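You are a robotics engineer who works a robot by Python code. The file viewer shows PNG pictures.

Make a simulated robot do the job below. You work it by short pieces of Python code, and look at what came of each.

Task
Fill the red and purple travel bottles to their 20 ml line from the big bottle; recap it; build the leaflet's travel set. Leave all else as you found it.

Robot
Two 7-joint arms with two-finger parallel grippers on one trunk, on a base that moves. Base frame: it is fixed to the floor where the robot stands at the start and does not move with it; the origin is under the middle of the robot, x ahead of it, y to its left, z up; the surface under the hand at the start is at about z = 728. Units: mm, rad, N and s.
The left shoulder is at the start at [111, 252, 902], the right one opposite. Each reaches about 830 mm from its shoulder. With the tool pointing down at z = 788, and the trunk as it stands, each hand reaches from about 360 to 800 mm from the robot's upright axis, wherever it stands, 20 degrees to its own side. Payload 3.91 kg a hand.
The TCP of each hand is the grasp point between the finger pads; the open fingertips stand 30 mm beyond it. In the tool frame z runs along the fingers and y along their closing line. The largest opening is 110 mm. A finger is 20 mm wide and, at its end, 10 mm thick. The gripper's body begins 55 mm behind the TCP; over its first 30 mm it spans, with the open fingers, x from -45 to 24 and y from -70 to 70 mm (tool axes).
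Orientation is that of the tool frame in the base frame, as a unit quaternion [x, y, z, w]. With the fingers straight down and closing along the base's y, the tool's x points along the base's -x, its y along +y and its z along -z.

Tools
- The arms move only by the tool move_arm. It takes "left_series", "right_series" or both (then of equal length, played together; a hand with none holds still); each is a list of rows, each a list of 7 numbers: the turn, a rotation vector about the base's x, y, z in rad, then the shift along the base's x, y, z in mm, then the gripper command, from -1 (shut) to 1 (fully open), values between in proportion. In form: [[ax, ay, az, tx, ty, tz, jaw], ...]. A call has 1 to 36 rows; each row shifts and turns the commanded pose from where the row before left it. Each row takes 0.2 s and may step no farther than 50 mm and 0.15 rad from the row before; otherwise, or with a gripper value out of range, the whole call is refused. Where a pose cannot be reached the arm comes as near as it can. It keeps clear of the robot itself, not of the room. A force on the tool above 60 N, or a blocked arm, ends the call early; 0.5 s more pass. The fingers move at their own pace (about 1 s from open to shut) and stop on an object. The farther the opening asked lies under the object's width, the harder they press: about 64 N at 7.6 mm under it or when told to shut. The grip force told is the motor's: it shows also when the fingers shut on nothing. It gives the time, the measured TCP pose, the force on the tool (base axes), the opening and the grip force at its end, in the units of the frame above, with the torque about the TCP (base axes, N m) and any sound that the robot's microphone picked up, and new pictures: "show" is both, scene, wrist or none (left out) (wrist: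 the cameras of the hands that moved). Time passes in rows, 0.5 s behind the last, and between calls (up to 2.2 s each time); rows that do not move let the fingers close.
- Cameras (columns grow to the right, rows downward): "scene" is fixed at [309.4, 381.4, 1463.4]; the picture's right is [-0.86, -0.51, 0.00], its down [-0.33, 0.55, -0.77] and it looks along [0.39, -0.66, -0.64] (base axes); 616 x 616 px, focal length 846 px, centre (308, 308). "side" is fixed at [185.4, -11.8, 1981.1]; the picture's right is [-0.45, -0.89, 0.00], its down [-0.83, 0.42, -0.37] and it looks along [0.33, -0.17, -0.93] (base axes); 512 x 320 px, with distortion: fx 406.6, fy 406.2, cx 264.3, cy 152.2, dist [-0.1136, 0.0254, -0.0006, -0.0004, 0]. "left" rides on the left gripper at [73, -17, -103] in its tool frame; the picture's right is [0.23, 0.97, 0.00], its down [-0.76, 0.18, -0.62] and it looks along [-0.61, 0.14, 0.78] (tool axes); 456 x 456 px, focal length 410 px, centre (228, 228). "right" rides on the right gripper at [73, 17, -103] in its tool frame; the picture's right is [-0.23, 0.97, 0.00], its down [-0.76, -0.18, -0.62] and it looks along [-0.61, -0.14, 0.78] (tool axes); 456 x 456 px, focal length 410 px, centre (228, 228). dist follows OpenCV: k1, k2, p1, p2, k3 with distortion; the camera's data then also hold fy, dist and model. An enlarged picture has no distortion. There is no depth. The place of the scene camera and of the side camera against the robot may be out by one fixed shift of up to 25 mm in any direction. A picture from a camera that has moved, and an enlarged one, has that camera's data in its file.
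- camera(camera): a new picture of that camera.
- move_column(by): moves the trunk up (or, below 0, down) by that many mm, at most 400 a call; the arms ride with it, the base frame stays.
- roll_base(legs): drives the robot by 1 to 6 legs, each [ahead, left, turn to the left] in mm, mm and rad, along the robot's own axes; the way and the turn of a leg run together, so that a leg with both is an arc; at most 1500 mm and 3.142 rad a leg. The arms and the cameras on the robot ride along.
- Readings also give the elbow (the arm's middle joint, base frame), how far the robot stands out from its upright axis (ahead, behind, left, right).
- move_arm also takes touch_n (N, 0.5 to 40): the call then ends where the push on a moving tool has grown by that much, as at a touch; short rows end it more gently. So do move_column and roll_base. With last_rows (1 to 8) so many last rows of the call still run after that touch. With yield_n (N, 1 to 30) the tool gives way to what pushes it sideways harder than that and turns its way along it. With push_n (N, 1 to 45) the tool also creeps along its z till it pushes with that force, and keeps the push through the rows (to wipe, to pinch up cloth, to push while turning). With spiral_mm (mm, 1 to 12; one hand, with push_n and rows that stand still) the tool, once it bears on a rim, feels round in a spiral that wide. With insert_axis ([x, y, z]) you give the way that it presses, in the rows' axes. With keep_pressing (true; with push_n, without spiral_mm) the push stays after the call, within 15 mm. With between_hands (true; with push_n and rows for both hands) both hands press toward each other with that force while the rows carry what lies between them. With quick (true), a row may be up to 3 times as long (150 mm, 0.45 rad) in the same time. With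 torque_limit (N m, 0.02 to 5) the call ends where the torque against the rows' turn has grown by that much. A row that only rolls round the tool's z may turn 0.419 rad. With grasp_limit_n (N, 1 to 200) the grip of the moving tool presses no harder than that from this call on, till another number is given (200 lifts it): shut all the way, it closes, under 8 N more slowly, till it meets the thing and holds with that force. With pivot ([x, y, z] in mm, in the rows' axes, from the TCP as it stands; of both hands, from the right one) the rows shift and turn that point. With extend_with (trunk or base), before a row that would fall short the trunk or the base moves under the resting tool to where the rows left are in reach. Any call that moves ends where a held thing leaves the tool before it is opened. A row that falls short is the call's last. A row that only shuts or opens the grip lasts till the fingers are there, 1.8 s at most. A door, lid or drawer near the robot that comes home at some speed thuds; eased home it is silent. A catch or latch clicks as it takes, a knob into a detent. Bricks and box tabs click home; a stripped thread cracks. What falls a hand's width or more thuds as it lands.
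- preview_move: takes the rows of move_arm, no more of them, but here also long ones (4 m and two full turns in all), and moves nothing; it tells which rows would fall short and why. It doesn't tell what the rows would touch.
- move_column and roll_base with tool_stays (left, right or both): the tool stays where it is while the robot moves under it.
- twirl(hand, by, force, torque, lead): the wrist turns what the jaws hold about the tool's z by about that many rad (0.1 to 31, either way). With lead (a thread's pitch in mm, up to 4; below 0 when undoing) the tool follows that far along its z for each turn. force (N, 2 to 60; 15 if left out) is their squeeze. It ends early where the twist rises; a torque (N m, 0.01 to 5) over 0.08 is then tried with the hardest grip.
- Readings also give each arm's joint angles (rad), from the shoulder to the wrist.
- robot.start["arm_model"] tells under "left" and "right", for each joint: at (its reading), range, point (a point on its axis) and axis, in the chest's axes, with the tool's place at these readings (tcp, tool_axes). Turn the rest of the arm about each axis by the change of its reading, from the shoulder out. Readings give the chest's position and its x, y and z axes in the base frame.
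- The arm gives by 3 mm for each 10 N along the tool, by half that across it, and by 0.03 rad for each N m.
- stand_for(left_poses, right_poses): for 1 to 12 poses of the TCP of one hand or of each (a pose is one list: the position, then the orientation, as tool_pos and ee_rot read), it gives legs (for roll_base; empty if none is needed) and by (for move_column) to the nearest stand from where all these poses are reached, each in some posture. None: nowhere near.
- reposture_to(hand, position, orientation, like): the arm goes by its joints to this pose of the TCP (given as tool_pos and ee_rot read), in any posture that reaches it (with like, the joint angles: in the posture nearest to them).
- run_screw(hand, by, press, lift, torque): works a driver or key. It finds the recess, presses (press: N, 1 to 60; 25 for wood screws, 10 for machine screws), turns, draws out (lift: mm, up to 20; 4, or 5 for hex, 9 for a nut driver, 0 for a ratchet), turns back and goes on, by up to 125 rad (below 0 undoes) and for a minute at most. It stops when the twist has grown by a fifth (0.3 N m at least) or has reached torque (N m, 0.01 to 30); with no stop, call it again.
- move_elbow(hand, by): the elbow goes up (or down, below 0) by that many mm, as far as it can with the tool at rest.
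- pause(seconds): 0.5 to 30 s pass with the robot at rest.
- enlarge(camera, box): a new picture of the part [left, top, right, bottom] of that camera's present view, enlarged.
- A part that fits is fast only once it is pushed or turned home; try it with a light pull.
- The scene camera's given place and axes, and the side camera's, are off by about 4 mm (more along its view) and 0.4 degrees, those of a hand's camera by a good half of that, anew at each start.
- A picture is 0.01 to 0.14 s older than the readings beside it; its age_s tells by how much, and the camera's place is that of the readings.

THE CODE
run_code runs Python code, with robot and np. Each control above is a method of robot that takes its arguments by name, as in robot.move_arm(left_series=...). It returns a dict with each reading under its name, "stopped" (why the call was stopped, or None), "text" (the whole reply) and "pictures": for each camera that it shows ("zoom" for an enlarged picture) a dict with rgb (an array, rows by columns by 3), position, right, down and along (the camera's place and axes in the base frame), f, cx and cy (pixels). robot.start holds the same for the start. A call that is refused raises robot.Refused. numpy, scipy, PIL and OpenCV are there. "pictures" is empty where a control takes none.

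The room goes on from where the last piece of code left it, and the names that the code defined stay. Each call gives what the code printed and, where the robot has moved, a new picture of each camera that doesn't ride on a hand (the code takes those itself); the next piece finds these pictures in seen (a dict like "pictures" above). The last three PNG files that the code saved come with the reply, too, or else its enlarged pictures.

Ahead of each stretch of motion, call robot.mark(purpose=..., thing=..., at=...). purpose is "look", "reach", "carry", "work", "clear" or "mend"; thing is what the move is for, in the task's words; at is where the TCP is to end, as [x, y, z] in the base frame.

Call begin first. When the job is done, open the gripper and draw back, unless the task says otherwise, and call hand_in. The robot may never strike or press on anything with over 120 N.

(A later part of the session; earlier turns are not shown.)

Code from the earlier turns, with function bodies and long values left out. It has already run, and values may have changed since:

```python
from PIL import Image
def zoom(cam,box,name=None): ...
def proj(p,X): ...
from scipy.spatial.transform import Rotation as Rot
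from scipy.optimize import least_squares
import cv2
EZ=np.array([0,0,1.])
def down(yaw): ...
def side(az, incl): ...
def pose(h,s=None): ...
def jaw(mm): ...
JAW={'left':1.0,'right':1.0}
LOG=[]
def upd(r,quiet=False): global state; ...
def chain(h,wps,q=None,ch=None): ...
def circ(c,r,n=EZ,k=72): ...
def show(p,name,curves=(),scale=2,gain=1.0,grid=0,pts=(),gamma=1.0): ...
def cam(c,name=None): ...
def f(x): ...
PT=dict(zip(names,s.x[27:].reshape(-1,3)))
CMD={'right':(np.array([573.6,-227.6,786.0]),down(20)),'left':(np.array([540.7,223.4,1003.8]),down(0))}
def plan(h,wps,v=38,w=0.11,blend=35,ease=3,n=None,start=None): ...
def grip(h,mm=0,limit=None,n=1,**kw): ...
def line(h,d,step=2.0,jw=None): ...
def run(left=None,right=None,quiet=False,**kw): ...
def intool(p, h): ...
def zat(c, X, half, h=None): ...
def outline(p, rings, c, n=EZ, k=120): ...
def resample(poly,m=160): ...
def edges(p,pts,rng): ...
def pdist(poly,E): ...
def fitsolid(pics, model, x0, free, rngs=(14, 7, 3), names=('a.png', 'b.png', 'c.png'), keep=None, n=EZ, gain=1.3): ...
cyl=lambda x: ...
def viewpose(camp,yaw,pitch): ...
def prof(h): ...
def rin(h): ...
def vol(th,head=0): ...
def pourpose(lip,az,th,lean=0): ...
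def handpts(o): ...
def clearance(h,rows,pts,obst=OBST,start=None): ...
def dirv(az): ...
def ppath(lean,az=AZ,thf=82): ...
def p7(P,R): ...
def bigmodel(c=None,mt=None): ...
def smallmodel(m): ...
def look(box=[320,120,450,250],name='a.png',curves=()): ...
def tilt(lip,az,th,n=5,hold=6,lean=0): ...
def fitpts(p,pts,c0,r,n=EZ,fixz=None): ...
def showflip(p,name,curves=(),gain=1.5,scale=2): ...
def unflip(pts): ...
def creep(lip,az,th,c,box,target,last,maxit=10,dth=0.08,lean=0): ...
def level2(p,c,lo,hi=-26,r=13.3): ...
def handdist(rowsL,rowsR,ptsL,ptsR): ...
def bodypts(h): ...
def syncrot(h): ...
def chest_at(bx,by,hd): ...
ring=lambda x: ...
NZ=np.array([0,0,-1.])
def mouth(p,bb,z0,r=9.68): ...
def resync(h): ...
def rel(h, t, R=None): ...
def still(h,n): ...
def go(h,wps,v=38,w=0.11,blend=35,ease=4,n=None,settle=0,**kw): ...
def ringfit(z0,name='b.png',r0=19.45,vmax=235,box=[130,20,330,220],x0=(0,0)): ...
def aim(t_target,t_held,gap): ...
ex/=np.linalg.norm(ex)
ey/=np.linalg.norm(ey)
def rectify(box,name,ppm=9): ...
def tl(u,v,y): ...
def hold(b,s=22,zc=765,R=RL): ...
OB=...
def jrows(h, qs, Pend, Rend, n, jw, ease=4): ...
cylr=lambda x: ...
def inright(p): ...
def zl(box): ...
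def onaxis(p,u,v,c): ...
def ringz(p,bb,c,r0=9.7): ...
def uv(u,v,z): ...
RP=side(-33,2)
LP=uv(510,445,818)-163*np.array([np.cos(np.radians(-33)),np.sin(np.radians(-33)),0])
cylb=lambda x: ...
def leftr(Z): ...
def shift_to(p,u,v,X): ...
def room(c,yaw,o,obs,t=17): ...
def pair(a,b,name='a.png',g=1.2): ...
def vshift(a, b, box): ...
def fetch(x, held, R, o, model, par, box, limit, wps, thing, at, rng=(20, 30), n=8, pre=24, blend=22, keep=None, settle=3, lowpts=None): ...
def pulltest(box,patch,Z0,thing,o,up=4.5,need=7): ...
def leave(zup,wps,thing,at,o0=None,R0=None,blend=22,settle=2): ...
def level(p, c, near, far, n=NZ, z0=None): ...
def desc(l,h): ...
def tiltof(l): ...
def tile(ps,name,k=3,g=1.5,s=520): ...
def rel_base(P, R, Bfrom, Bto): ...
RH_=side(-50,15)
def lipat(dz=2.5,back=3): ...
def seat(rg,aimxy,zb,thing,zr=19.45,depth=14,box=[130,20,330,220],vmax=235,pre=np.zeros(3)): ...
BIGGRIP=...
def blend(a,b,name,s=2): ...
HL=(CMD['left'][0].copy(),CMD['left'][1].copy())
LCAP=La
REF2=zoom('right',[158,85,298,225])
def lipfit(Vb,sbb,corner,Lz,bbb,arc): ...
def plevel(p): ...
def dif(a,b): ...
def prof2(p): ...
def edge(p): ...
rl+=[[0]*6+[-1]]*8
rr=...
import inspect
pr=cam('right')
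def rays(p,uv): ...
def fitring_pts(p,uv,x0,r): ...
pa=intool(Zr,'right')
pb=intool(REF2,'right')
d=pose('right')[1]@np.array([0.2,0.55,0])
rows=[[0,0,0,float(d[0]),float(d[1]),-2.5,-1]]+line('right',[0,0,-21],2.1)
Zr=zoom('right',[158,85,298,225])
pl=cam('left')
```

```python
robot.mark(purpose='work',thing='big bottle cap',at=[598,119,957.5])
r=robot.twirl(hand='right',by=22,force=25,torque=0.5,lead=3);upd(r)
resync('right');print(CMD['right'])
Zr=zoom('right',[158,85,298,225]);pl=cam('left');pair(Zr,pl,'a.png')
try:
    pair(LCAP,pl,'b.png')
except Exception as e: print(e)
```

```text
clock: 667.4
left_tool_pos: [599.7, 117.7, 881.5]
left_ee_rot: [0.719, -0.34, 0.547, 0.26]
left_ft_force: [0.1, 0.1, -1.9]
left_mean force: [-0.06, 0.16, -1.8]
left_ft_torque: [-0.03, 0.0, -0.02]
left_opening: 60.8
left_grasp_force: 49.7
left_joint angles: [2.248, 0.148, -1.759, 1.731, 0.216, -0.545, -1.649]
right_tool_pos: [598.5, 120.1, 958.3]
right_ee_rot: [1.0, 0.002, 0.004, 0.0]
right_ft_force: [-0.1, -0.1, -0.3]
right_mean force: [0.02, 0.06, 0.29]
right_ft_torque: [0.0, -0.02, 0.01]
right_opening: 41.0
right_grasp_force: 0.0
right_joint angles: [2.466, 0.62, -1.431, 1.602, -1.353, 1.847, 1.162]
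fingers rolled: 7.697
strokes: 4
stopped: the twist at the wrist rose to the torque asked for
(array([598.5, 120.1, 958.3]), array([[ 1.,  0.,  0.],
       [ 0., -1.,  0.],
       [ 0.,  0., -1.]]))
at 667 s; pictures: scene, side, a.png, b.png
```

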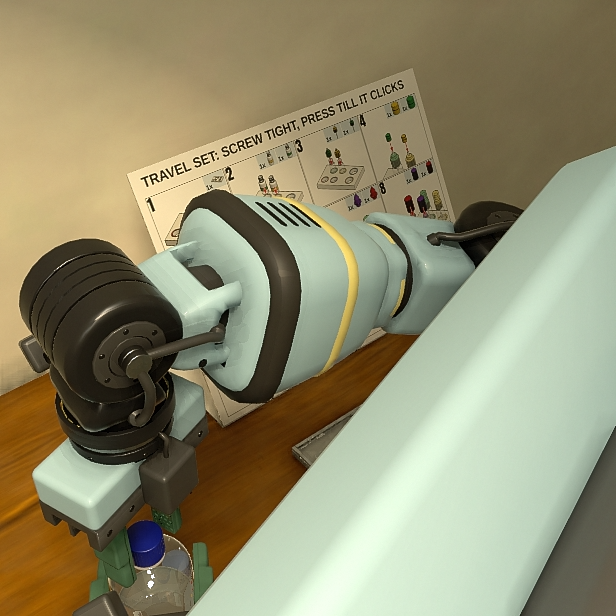

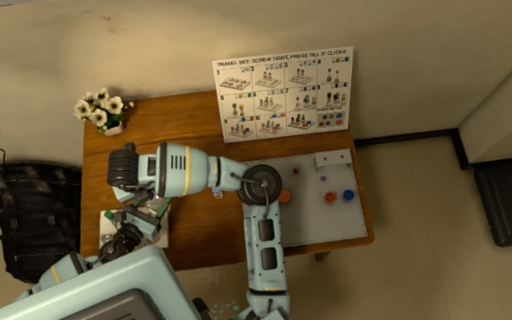

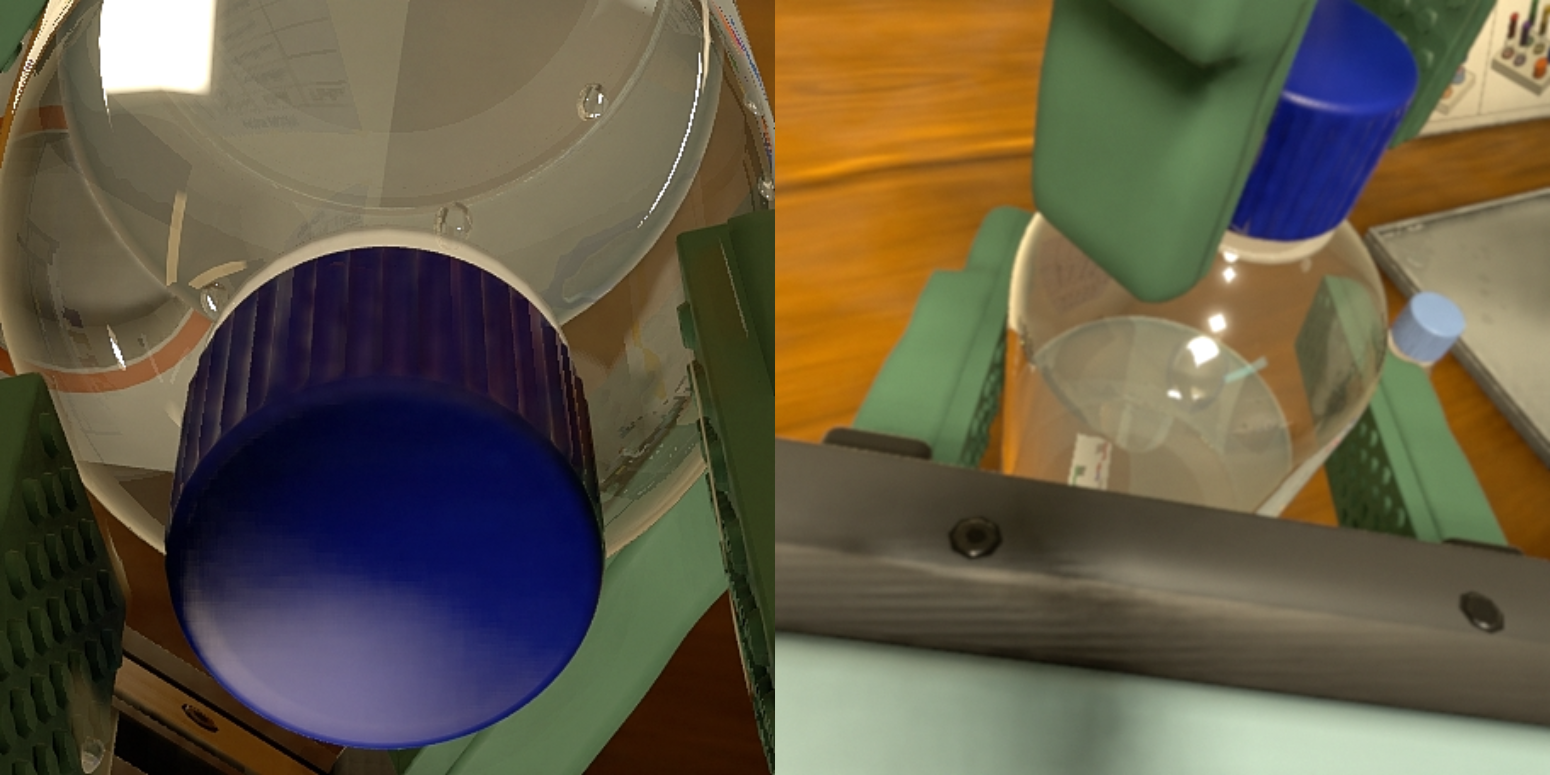

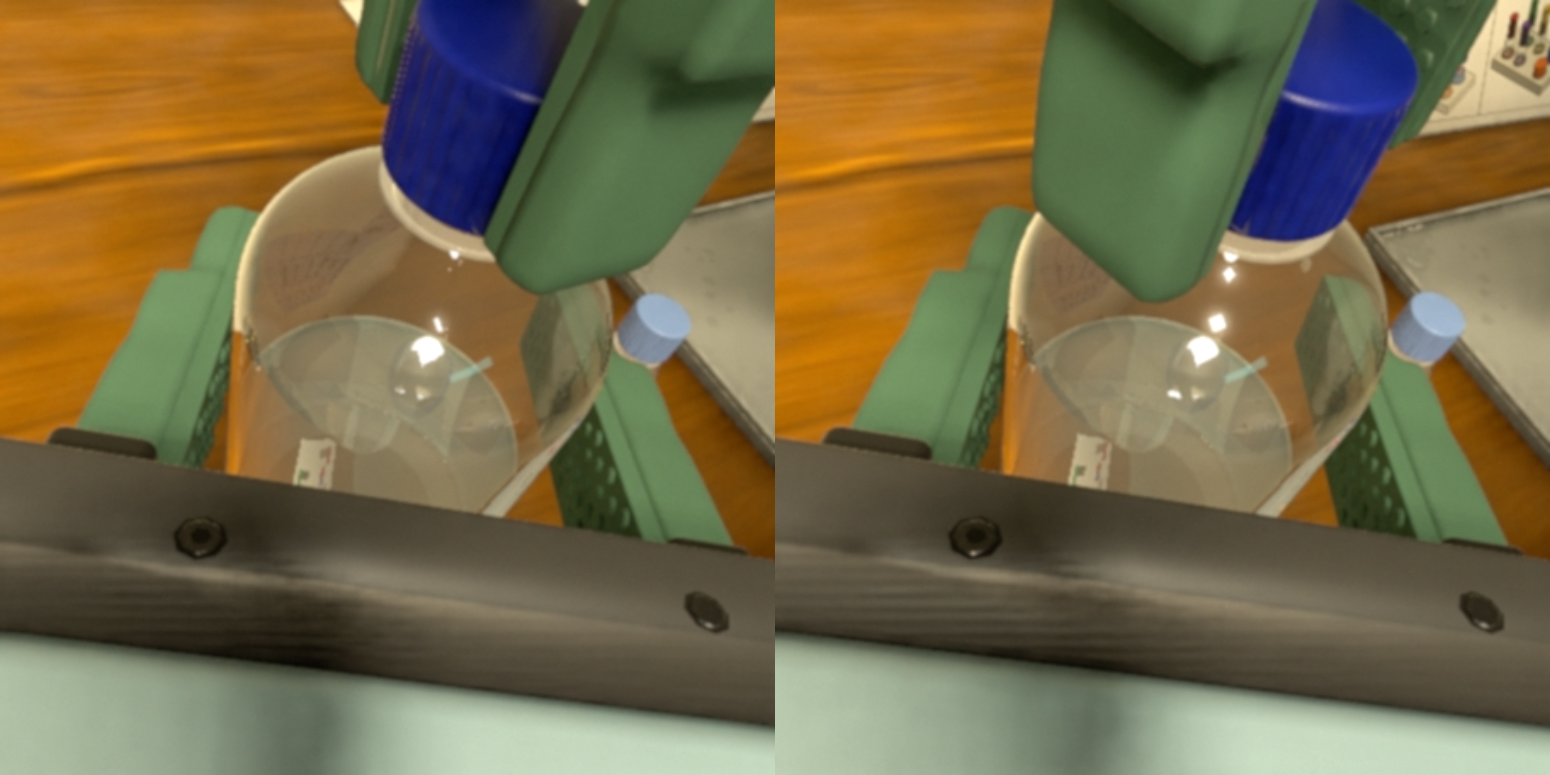

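```python
JAW['right']=jaw(41)
print({k:(np.round(v[0],0).tolist(),v[1]) for k,v in OB.items()})
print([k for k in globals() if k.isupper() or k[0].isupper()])
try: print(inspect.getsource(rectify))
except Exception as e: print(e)
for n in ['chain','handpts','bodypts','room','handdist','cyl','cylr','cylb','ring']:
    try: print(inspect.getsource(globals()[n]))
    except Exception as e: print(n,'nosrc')
print(BIGGRIP)
```

```text
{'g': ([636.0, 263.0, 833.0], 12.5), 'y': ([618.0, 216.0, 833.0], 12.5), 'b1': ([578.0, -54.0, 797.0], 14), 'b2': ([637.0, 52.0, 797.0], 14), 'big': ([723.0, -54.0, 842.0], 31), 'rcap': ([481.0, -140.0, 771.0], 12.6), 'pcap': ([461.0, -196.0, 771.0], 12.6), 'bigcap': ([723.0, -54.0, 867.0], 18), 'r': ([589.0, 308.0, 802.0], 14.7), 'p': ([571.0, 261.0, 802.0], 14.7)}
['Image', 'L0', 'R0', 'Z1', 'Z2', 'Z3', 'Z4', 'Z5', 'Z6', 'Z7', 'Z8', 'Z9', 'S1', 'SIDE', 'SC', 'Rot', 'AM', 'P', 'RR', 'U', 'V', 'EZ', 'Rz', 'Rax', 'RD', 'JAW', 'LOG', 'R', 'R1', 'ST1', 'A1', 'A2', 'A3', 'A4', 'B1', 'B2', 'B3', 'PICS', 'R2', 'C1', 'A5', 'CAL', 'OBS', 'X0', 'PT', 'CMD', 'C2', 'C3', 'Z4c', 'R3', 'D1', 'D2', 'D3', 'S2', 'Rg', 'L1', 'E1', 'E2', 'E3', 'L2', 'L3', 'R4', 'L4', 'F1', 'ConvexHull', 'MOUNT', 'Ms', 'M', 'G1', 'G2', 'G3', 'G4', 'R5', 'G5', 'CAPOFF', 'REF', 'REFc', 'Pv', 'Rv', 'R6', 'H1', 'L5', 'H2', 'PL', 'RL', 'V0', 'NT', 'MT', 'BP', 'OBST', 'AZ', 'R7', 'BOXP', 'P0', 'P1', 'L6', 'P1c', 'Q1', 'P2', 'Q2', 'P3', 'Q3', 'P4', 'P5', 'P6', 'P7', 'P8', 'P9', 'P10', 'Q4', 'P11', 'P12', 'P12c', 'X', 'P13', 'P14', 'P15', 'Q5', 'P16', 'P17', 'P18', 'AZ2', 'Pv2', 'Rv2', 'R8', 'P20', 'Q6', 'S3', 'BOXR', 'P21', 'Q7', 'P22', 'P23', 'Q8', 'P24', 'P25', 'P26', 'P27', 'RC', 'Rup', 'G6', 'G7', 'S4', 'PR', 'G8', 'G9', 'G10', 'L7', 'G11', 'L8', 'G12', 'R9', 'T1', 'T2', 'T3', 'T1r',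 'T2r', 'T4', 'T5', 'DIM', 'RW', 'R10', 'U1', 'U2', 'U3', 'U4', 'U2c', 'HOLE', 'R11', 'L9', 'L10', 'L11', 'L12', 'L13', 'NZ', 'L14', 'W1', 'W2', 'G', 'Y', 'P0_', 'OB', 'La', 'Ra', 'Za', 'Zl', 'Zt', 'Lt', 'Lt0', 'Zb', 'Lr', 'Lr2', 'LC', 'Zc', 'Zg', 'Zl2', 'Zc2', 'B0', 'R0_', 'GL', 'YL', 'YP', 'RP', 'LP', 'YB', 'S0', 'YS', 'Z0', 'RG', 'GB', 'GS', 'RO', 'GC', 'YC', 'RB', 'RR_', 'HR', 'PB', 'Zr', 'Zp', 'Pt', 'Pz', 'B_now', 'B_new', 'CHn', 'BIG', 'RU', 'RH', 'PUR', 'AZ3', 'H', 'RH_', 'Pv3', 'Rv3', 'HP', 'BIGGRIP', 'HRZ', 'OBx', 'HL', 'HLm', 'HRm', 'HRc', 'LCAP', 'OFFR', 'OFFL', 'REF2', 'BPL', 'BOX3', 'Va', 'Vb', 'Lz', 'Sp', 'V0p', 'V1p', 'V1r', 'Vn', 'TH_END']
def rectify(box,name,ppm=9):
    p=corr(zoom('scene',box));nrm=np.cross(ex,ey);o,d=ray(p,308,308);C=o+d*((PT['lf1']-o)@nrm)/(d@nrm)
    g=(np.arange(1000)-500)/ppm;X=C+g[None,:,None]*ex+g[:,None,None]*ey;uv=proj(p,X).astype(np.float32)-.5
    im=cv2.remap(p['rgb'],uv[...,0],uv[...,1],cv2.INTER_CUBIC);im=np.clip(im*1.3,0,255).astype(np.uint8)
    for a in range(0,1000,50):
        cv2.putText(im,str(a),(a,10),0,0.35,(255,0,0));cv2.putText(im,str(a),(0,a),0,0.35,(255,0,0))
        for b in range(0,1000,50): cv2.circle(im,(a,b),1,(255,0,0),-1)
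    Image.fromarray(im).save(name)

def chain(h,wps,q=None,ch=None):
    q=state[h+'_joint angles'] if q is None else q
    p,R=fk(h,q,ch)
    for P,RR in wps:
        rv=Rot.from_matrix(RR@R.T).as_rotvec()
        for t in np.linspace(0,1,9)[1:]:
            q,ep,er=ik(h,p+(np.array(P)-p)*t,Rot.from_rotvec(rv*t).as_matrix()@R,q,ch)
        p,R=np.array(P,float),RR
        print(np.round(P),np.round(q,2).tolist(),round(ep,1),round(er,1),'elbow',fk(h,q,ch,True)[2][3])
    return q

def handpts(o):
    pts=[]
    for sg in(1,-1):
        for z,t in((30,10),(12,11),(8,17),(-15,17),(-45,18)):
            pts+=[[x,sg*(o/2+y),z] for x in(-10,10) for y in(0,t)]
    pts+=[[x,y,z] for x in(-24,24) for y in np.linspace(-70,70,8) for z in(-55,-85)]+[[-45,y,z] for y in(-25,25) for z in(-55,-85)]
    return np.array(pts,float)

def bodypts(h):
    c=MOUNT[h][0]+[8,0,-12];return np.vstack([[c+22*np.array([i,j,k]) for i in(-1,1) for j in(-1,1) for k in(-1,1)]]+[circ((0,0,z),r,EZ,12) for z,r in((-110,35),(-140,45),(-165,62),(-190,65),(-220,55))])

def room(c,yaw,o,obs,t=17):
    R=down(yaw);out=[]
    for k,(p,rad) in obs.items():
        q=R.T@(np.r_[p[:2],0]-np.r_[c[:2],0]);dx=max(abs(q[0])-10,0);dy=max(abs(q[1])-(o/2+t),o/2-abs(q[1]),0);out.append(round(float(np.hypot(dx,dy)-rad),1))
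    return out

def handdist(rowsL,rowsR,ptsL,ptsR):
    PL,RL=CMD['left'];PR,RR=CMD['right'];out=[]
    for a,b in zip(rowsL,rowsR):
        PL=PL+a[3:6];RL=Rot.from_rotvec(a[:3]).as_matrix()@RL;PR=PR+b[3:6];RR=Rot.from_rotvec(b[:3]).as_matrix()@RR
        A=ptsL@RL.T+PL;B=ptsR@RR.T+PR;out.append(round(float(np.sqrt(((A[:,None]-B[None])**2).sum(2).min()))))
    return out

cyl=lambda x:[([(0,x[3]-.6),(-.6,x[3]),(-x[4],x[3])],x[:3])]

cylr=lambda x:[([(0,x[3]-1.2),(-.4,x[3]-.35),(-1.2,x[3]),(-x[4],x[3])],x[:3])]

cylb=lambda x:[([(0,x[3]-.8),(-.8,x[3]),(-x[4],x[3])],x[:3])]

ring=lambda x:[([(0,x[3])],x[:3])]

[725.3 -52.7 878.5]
at 667 s; pictures: none, as the robot has not moved
```

```python
print({k:np.round(v,0).tolist() for k,v in PT.items()}, ex, ey)
nrm=np.cross(ex,ey);nrm/=np.linalg.norm(nrm)
if nrm[0]>0:nrm=-nrm
R_=pose('right')[1]
W=np.vstack([handpts(41),bodypts('right')])@R_.T+BIGGRIP
print('leaflet dist',((W-PT['lf1'])@nrm).min())
chain('right',[([598.5,120,972],R_),([725.3,-52.7,965],R_),(BIGGRIP,R_)])
for i,l in enumerate(LOG[-60:]):
    if 'right_tool_pos' in l: print(l.get('clock'),l['right_tool_pos'],l['right_opening'],np.round(Rot.from_quat(l['right_ee_rot']).as_matrix()[:2,0],2),l['left_tool_pos'],l['left_opening'])
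```

```text
{'redm': [572.0, -226.0, 802.0], 'purm': [591.0, -172.0, 802.0], 'yelm': [552.0, -281.0, 801.0], 'rcap': [481.0, -140.0, 771.0], 'pcap': [461.0, -196.0, 771.0], 'blid': [421.0, -156.0, 744.0], 'olid': [475.0, -237.0, 746.0], 'tray': [643.0, -157.0, 739.0], 'rnoz': [533.0, -309.0, 758.0], 'ybut': [486.0, -297.0, 746.0], 'pnoz': [470.0, -376.0, 757.0], 'ycap': [422.0, -304.0, 761.0], 'ojar': [404.0, -363.0, 759.0], 'gbut': [495.0, -170.0, 746.0], 'big': [723.0, -54.0, 867.0], 'b1': [578.0, -54.0, 797.0], 'b2': [637.0, 52.0, 797.0], 'hb': [598.0, 160.0, 740.0], 'ho': [543.0, 181.0, 738.0], 'hc': [615.0, 107.0, 744.0], 'lf1': [870.0, -198.0, 993.0], 'lf3': [733.0, -148.0, 727.0], 'red2': [646.0, -112.0, 795.0], 'label': [714.0, -24.0, 774.0], 'gcap': [440.0, -253.0, 761.0], 'grem': [533.0, -336.0, 800.0], 'rack1': [503.0, -368.0, 787.0], 'rack2': [503.0, -367.0, 734.0], 'gstem': [515.0, -401.0, 822.0], 'ystem': [496.0, -453.0, 822.0], 'bjar': [383.0, -415.0, 763.0]} [-0.3 -0.9  0. ] [-0.5  0.2 -0.9]
leaflet dist 55.6504942337025
[598. 120. 972.] [2.49, 0.61, -1.42, 1.58, -1.34, 1.87, 1.16] 0.0 0.0 elbow [ 455.  -136.2 1064.8]
[725. -53. 965.] [2.48, 0.67, -1.5, 0.97, -1.53, 1.88, 0.45] 0.0 0.0 elbow [ 448.7 -153.9 1058.2]
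[725. -53. 878.] [2.34, 0.74, -1.52, 1.11, -1.55, 1.73, 0.51] 0.0 0.0 elbow [ 445.3 -175.2 1017.1]
471.7 [635.9, 260.1, 849.0] 11.9 [0.3 0.9] [493.2, 334.8, 819.9] 79.8
472.4 [635.7, 261.1, 852.8] 11.9 [0.3 0.9] [493.3, 334.9, 819.9] 79.8
473.0 [635.7, 261.1, 847.5] 11.9 [0.3 0.9] [493.4, 334.9, 819.9] 79.8
473.6 [636.1, 261.0, 846.9] 24.1 [0.3 0.9] [493.4, 334.9, 819.8] 79.8
477.9 [441.1, -252.6, 812.5] 32.1 [0.7 0.7] [493.4, 334.9, 819.8] 79.8
479.8 [441.7, -251.2, 776.4] 32.1 [0.7 0.7] [493.5, 334.9, 819.6] 79.8
481.0 [441.8, -253.1, 778.6] 21.1 [0.7 0.7] [493.4, 334.8, 819.8] 79.8
485.7 [637.0, 262.5, 879.0] 21.1 [0.3 0.9] [493.4, 334.9, 819.8] 79.8
487.2 [637.4, 260.6, 860.3] 21.1 [0.3 0.9] [493.4, 334.9, 819.8] 79.8
491.2 [636.8, 262.1, 849.6] 21.1 [0.3 0.9] [493.1, 334.8, 820.0] 79.8
491.9 [635.8, 263.3, 852.4] 21.1 [0.3 0.9] [493.4, 334.9, 819.9] 79.8
492.5 [637.4, 263.1, 850.2] 21.1 [0.3 0.9] [493.3, 334.9, 819.9] 79.8
493.1 [636.5, 261.8, 847.4] 32.0 [0.3 0.9] [493.4, 334.9, 819.8] 79.8
497.6 [420.2, -303.1, 814.4] 32.0 [0.3 0.9] [493.4, 334.9, 819.9] 79.8
499.7 [423.2, -305.5, 777.4] 32.0 [0.3 0.9] [493.4, 334.9, 819.8] 79.8
501.0 [423.6, -305.0, 778.6] 21.3 [0.3 0.9] [493.4, 334.9, 819.8] 79.8
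505.7 [615.9, 216.9, 880.0] 21.3 [0.3 0.9] [493.4, 334.9, 819.8] 79.8
507.3 [617.1, 216.0, 858.0] 21.3 [0.3 0.9] [493.4, 334.9, 819.8] 79.8
511.1 [618.1, 215.9, 848.9] 21.3 [0.3 0.9] [493.1, 334.8, 820.0] 79.8
512.0 [617.5, 217.0, 853.2] 21.3 [0.3 0.9] [493.4, 334.9, 819.9] 79.8
512.7 [619.4, 216.6, 849.3] 21.3 [0.3 0.9] [493.4, 334.9, 819.9] 79.8
513.2 [619.3, 216.6, 849.4] 34.2 [0.3 0.9] [493.4, 334.9, 819.8] 79.8
516.5 [644.5, -112.1, 842.1] 40.3 [0. 1.] [493.4, 334.9, 819.8] 79.8
518.6 [648.4, -113.0, 784.5] 40.3 [0. 1.] [493.4, 334.9, 819.8] 79.8
519.5 [646.1, -112.2, 785.1] 27.3 [0. 1.] [493.4, 334.9, 819.8] 79.8
525.5 [588.6, 308.1, 822.5] 27.3 [0.3 0.9] [493.4, 334.9, 819.8] 79.8
526.8 [588.5, 306.5, 807.5] 27.3 [0.3 0.9] [493.4, 334.9, 819.8] 79.8
529.7 [589.2, 305.7, 792.4] 27.3 [0.3 0.9] [493.3, 334.8, 819.8] 79.8
530.2 [591.6, 304.8, 792.0] 40.9 [0.3 0.9] [493.4, 334.8, 819.8] 79.8
534.3 [592.2, -173.0, 851.4] 40.9 [0.3 0.9] [493.4, 334.9, 819.8] 79.8
536.5 [591.4, -170.3, 793.2] 40.9 [0.3 0.9] [493.4, 334.9, 819.8] 79.8
537.9 [591.6, -172.3, 793.8] 28.1 [0.3 0.9] [493.4, 334.9, 819.8] 79.8
543.7 [571.9, 260.9, 822.6] 28.0 [0.3 0.9] [493.4, 334.9, 819.8] 79.8
545.1 [569.3, 258.5, 808.2] 28.0 [0.3 0.9] [493.4, 334.8, 819.8] 79.8
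546.9 [571.1, 260.3, 802.4] 28.0 [0.3 0.9] [493.4, 334.9, 819.8] 79.8
549.3 [571.8, 261.9, 792.0] 28.0 [0.3 0.9] [493.3, 334.8, 819.8] 79.8
550.5 [571.7, 261.9, 792.0] 40.7 [0.3 0.9] [493.4, 334.9, 819.8] 79.8
554.0 [722.9, -54.1, 921.6] 40.7 [0.3 0.9] [493.4, 334.8, 819.9] 79.8
555.9 [723.9, -52.1, 881.2] 40.7 [0.3 0.9] [493.4, 334.9, 819.8] 79.8
556.7 [724.0, -52.4, 881.0] 25.7 [0.3 0.9] [493.4, 334.8, 819.8] 79.8
561.1 [597.3, 120.5, 958.4] 25.7 [0.3 0.9] [541.3, 188.6, 906.8] 99.4
563.2 [597.3, 120.6, 958.5] 25.7 [0.3 0.9] [600.5, 117.6, 880.5] 79.8
564.3 [597.3, 120.3, 958.5] 25.7 [0.3 0.9] [599.2, 118.2, 882.1] 60.8
598.8 [597.7, 119.5, 968.3] 25.8 [-0.8 -0.6] [600.3, 118.7, 882.3] 60.8
606.1 [522.6, 133.7, 872.6] 25.8 [-0.8 -0.6] [512.1, 284.0, 815.7] 60.8
608.5 [522.6, 133.5, 872.7] 25.8 [-0.8 -0.6] [511.6, 286.4, 806.4] 60.8
611.5 [522.6, 133.5, 872.7] 25.8 [-0.8 -0.6] [511.6, 286.4, 806.4] 60.8
614.4 [522.6, 133.5, 872.7] 25.8 [-0.8 -0.6] [512.4, 288.3, 808.0] 60.8
615.5 [522.7, 133.5, 872.6] 25.8 [-0.8 -0.6] [512.7, 288.2, 807.6] 60.8
616.8 [522.6, 133.5, 872.7] 25.8 [-0.8 -0.6] [511.1, 286.1, 809.6] 60.8
618.4 [522.7, 133.5, 872.6] 25.8 [-0.8 -0.6] [511.4, 286.2, 809.8] 60.8
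619.7 [522.6, 133.5, 872.7] 25.8 [-0.8 -0.6] [511.6, 286.5, 809.6] 60.8
621.4 [522.5, 133.6, 872.8] 25.8 [-0.8 -0.6] [511.5, 285.9, 809.5] 60.8
622.7 [522.6, 133.5, 872.7] 25.8 [-0.8 -0.6] [511.6, 286.1, 809.5] 60.8
624.1 [522.6, 133.5, 872.7] 25.8 [-0.8 -0.6] [511.6, 286.0, 809.4] 60.8
626.1 [522.7, 133.6, 872.7] 25.8 [-0.8 -0.6] [511.9, 286.2, 805.2] 60.8
630.3 [522.6, 133.5, 872.7] 25.8 [-0.8 -0.6] [511.9, 286.2, 805.2] 60.8
637.6 [598.3, 120.4, 982.3] 25.8 [-0.8 -0.7] [598.6, 117.9, 884.4] 60.8
640.5 [598.0, 118.7, 963.7] 25.8 [-0.8 -0.7] [599.6, 117.7, 882.0] 60.8
667.4 [598.5, 120.1, 958.3] 41.0 [1. 0.] [599.7, 117.7, 881.5] 60.8
at 667 s; pictures: none, as the robot has not moved
```

```python
Rc=pose('right')[1]
# square the commanded orientation (upright)
yaw=np.degrees(np.arctan2(-Rc[1,0],-Rc[0,0]));RBk=down(yaw);print(yaw,np.degrees(Rot.from_matrix(RBk@Rc.T).as_rotvec()))
lw=[(HL-95*RH_[:,2],RH_,100),([498,318,895],side(-38,10),90),(LP,RP,80)]
rl=[[0]*6+[jaw(100)]]*3+plan('left',lw,v=36,blend=30,ease=4)
rr=[[0]*6+[-1]]*5+plan('right',[([612,101,972],RBk,None),([725.3,-52.7,955],RBk,None),(BIGGRIP+[0,0,9],RBk,None)],v=26,blend=30,ease=5)
n=max(len(rl),len(rr))+1
rl+=[[0]*6+[rl[-1][6]]]*(n-len(rl));rr+=[[0]*6+[-1]]*(n-len(rr))
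print(n,HL,CMD['left'][0])
OBn={k:v for k,v in OB.items() if k not in('big','bigcap')}
clearance('left',rl,np.vstack([handpts(100),bodypts('left')]),OBn)
botl=np.vstack([circ((0,0,z),31,EZ,16) for z in (152,100)])
clearance('right',rr,botl,OBn)
print(robot.preview_move(left_series=rl,right_series=rr)['text'])
```

```text
-179.77081352056518 [-0.   0.5  0. ]
Traceback (most recent call last):
  File "code202", line 4, in <module>
    lw=[(HL-95*RH_[:,2],RH_,100),([498,318,895],side(-38,10),90),(LP,RP,80)]
         ~~^~~~~~~~~~~~
ValueError: setting an array element with a sequence. The requested array has an inhomogeneous shape after 2 dimensions. The detected shape was (2, 3) + inhomogeneous part.
at 667 s; pictures: none, as the robot has not moved
```

```python
HLp=CMD['left'][0].copy();RHl=CMD['left'][1].copy()
lw=[(HLp-95*RHl[:,2],RHl,100),([498,318,895],side(-38,10),90),(LP,RP,80)]
rl=[[0]*6+[jaw(100)]]*3+plan('left',lw,v=36,blend=30,ease=4)
rr=[[0]*6+[-1]]*5+plan('right',[([612,101,972],RBk,0),([725.3,-52.7,955],RBk,0),(BIGGRIP+[0,0,9],RBk,0)],v=26,blend=30,ease=5)
rr=[r_[:6]+[-1] for r_ in rr]
n=max(len(rl),len(rr))+1
rl+=[[0]*6+[rl[-1][6]]]*(n-len(rl));rr+=[[0]*6+[-1]]*(n-len(rr))
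print(n,HLp,LP)
OBn={k:v for k,v in OB.items() if k not in('big','bigcap')}
clearance('left',rl,np.vstack([handpts(100),bodypts('left')]),OBn)
botl=np.vstack([circ((0,0,z),31,EZ,16) for z in (152,100)])
clearance('right',rr,botl,OBn)
print(robot.preview_move(left_series=rl,right_series=rr)['text'])
```

```text
23 [599.8 119.7 880. ] [493.2 335.7 818. ]
{'g': (57.1, 4), 'y': (38.0, 0), 'b1': (120.9, 2), 'b2': (80.6, 2), 'rcap': (226.8, 2), 'pcap': (282.7, 0), 'r': (54.3, 14), 'p': (67.7, 22)} zmin 760.3
{'g': (103.6, 4), 'y': (54.0, 4), 'b1': (76.4, 12), 'b2': (15.4, 12), 'rcap': (208.9, 13), 'pcap': (257.4, 14), 'r': (142.6, 0), 'p': (97.8, 0)} zmin 735.5
every row is in reach
at 667 s; pictures: scene, side
```

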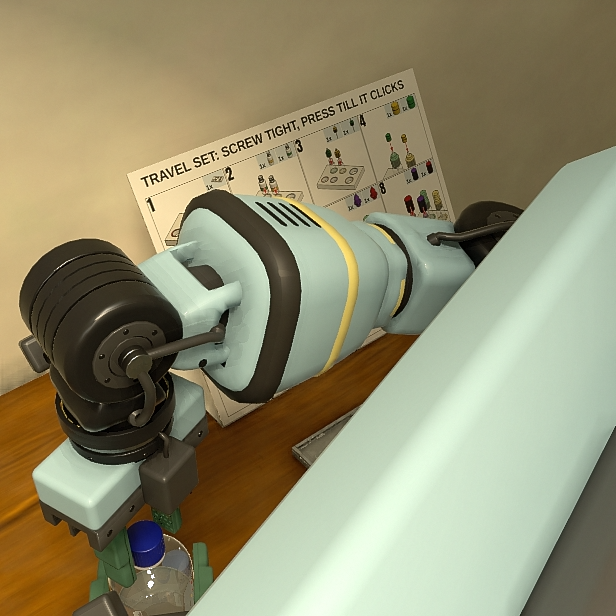

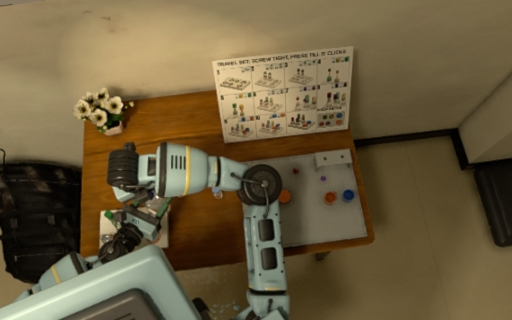

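```python
robot.mark(purpose='reach',thing='big bottle',at=[598.5,120.1,958.3])
r=grip('right',0,limit=60)
assert 24<r['right_opening']<28
rr=[[0]*6+[-1]]*5+plan('right',[([610,104,980],RBk,0),([725.3,-52.7,972],RBk,0),(BIGGRIP+[0,0,9],RBk,0)],v=28,blend=30,ease=5)
rr=[r_[:6]+[-1] for r_ in rr]
rl=[[0]*6+[jaw(100)]]*3+plan('left',lw,v=36,blend=30,ease=4)
n=max(len(rl),len(rr))+1
rl+=[[0]*6+[rl[-1][6]]]*(n-len(rl));rr+=[[0]*6+[-1]]*(n-len(rr))
clearance('right',rr,botl,OBn)
robot.mark(purpose='carry',thing='big bottle',at=[725.3,-52.7,878.5])
r=run(left=rl,right=rr)
pair(cam('left'),cam('right'),'a.png')
```

```text
! right_mean force: [0.29, 0.08, -0.03]
t=668.0 right pos [598.6 120.1 958.3] cmd [598.5 120.1 958.3] rot err deg [0.0, 0.0, 0.0] F [0.0, 1.1, 1.0] T [-0.01, 0.0, 0.01] open 25.9 grip 64.4 q [2.47, 0.62, -1.43, 1.6, -1.35, 1.85, 1.16]
{'g': (103.6, 4), 'y': (54.0, 4), 'b1': (80.0, 12), 'b2': (27.7, 11), 'rcap': (211.7, 12), 'pcap': (258.1, 18), 'r': (142.6, 0), 'p': (97.8, 0)} zmin 735.5
t=673.2 left pos [493.3 333.4 822.2] cmd [493.2 335.7 818. ] rot err deg [0.35, 0.69, -1.15] F [0.4, -0.5, -0.5] T [-0.01, 0.02, 0.01] open 80.5 grip 0.2 q [1.83, 0.81, -1.76, 2.38, -0.56, -0.89, -1.46]
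t=673.2 right pos [725.6 -54.  885.3] cmd [725.3 -52.7 887.5] rot err deg [-0.46, 0.11, 0.11] F [0.2, -0.1, -2.6] T [0.01, -0.02, -0.02] open 25.5 grip 63.9 q [2.39, 0.73, -1.59, 1.09, -1.5, 1.73, 0.5]
at 673 s; pictures: scene, side, a.png
```

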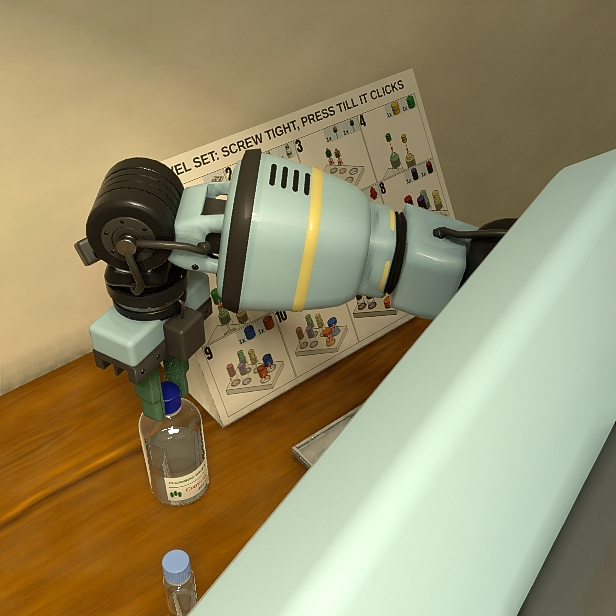

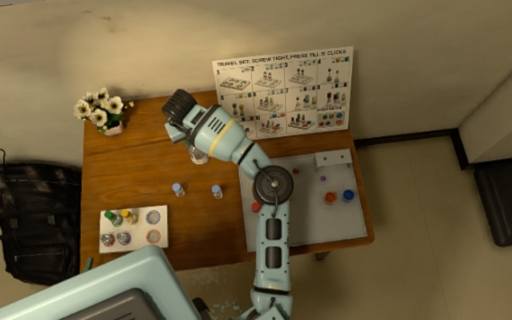

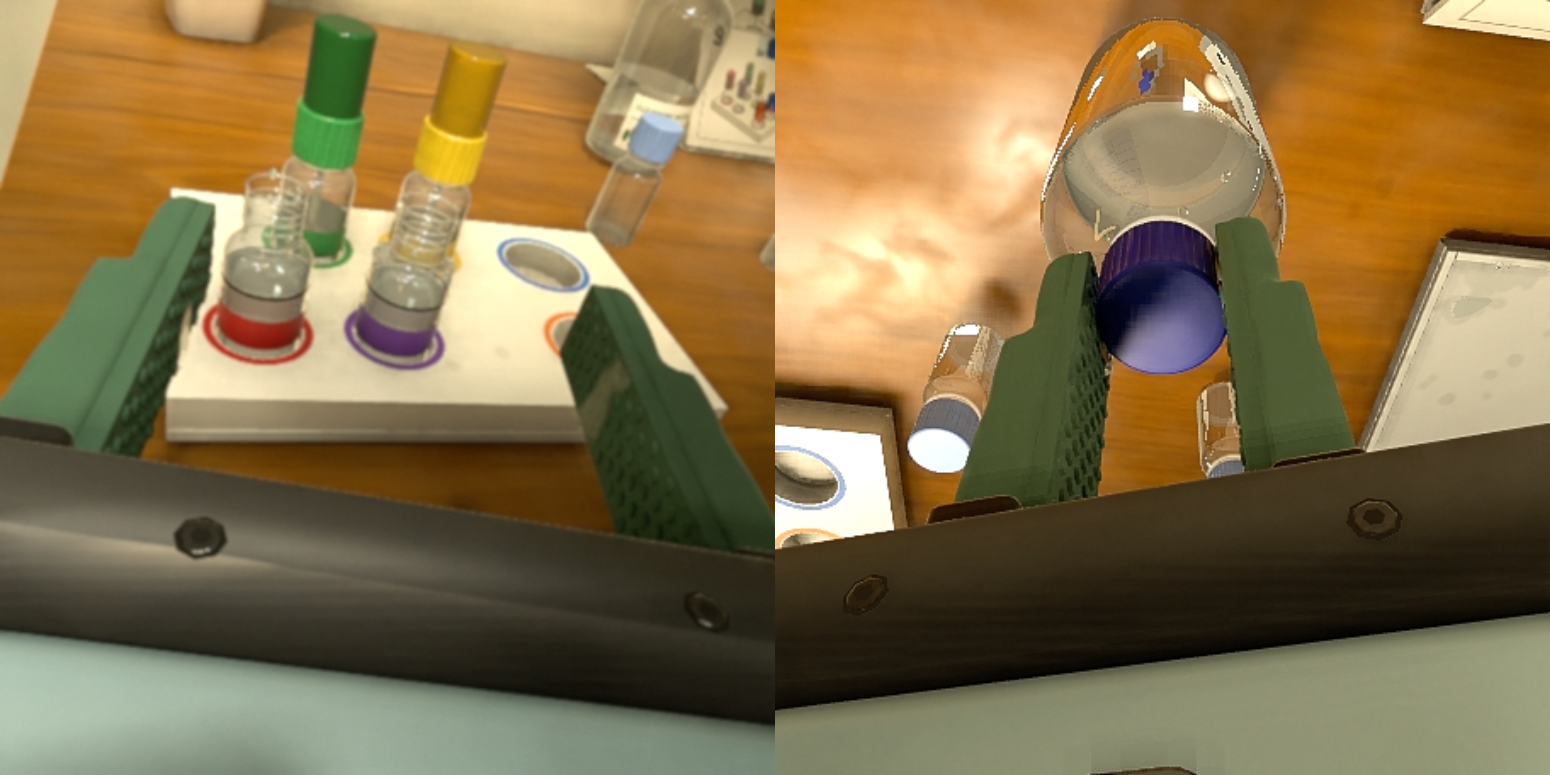

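```python
r=run(right=line('right',[0,0,-14],2.0),touch_n=4)
a=zoom('left',[115,95,215,195]);b=zoom('left',[190,100,290,200]);pair(a,b,'a.png',1.1)
s=zoom('scene',[110,360,250,520]);show(s,'b.png',scale=1)
```

```text
! stopped in row 6 (right hand): the force on the tool changed by as much as was asked; the commanded pose now lies on the row's line, as far along as the tool got
t=675.0 right pos [724.9 -53.1 881. ] cmd [725.3 -52.7 881.1] rot err deg [-0.34, 0.11, -0.0] F [-0.2, -1.2, 1.2] T [0.03, 0.01, 0.0] open 25.5 grip 64.0 q [2.38, 0.74, -1.59, 1.1, -1.51, 1.72, 0.5]
at 675 s; pictures: scene, side, a.png, b.png
```

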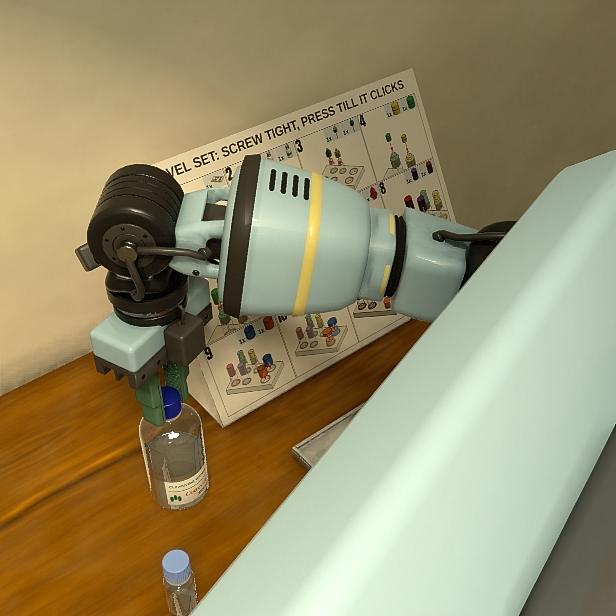

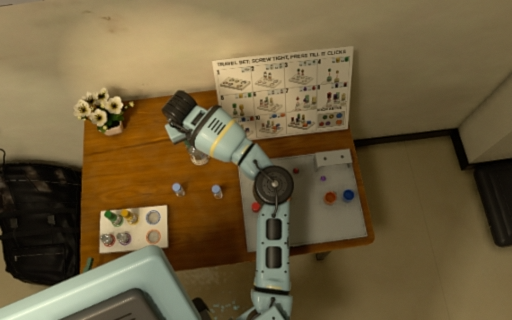

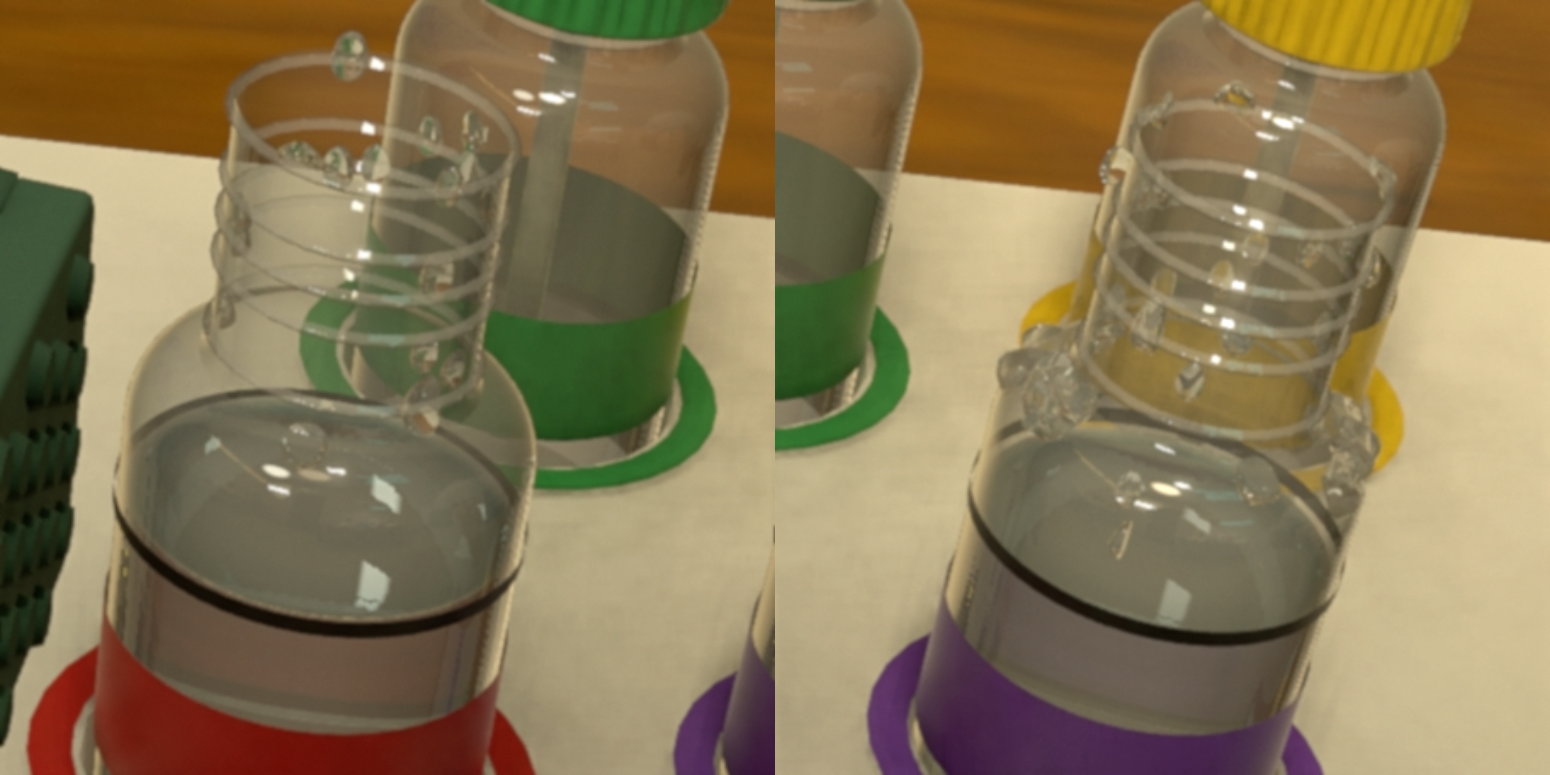

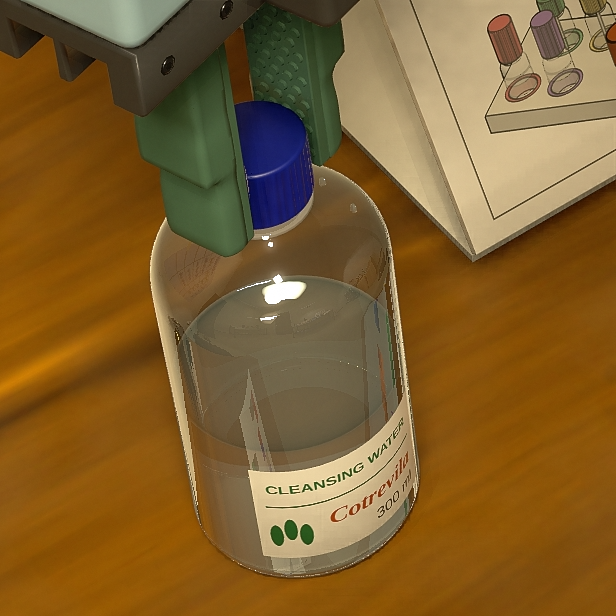

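```python
s0=robot.start['pictures']['scene']['rgb'];s1=cam('scene')['rgb']
c=lambda im:cv2.resize(im[360:520,110:250],None,fx=5,fy=5,interpolation=cv2.INTER_CUBIC)
Image.fromarray(np.hstack([c(s0),c(s1)])).save('a.png')
z=zoom('scene',[195,290,365,430]);show(z,'b.png',scale=2,gain=1.2)
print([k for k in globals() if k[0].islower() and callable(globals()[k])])
```

```text
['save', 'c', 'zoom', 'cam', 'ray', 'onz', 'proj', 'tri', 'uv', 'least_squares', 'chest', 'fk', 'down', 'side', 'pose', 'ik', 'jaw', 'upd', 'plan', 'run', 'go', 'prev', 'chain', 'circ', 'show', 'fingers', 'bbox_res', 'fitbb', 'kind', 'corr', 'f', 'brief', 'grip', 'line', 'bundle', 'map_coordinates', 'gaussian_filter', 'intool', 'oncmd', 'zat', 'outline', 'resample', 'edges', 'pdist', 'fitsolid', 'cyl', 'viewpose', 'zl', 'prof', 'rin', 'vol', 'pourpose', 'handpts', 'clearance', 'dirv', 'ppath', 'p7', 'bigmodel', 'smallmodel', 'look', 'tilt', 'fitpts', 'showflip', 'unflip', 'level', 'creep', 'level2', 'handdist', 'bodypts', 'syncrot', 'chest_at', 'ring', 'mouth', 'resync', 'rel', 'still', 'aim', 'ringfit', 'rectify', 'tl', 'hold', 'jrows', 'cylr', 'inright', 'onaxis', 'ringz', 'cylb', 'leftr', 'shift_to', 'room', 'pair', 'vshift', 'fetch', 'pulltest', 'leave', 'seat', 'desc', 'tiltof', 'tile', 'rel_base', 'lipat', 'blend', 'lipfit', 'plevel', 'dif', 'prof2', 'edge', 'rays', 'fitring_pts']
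at 675 s; pictures: a.png, b.png
```

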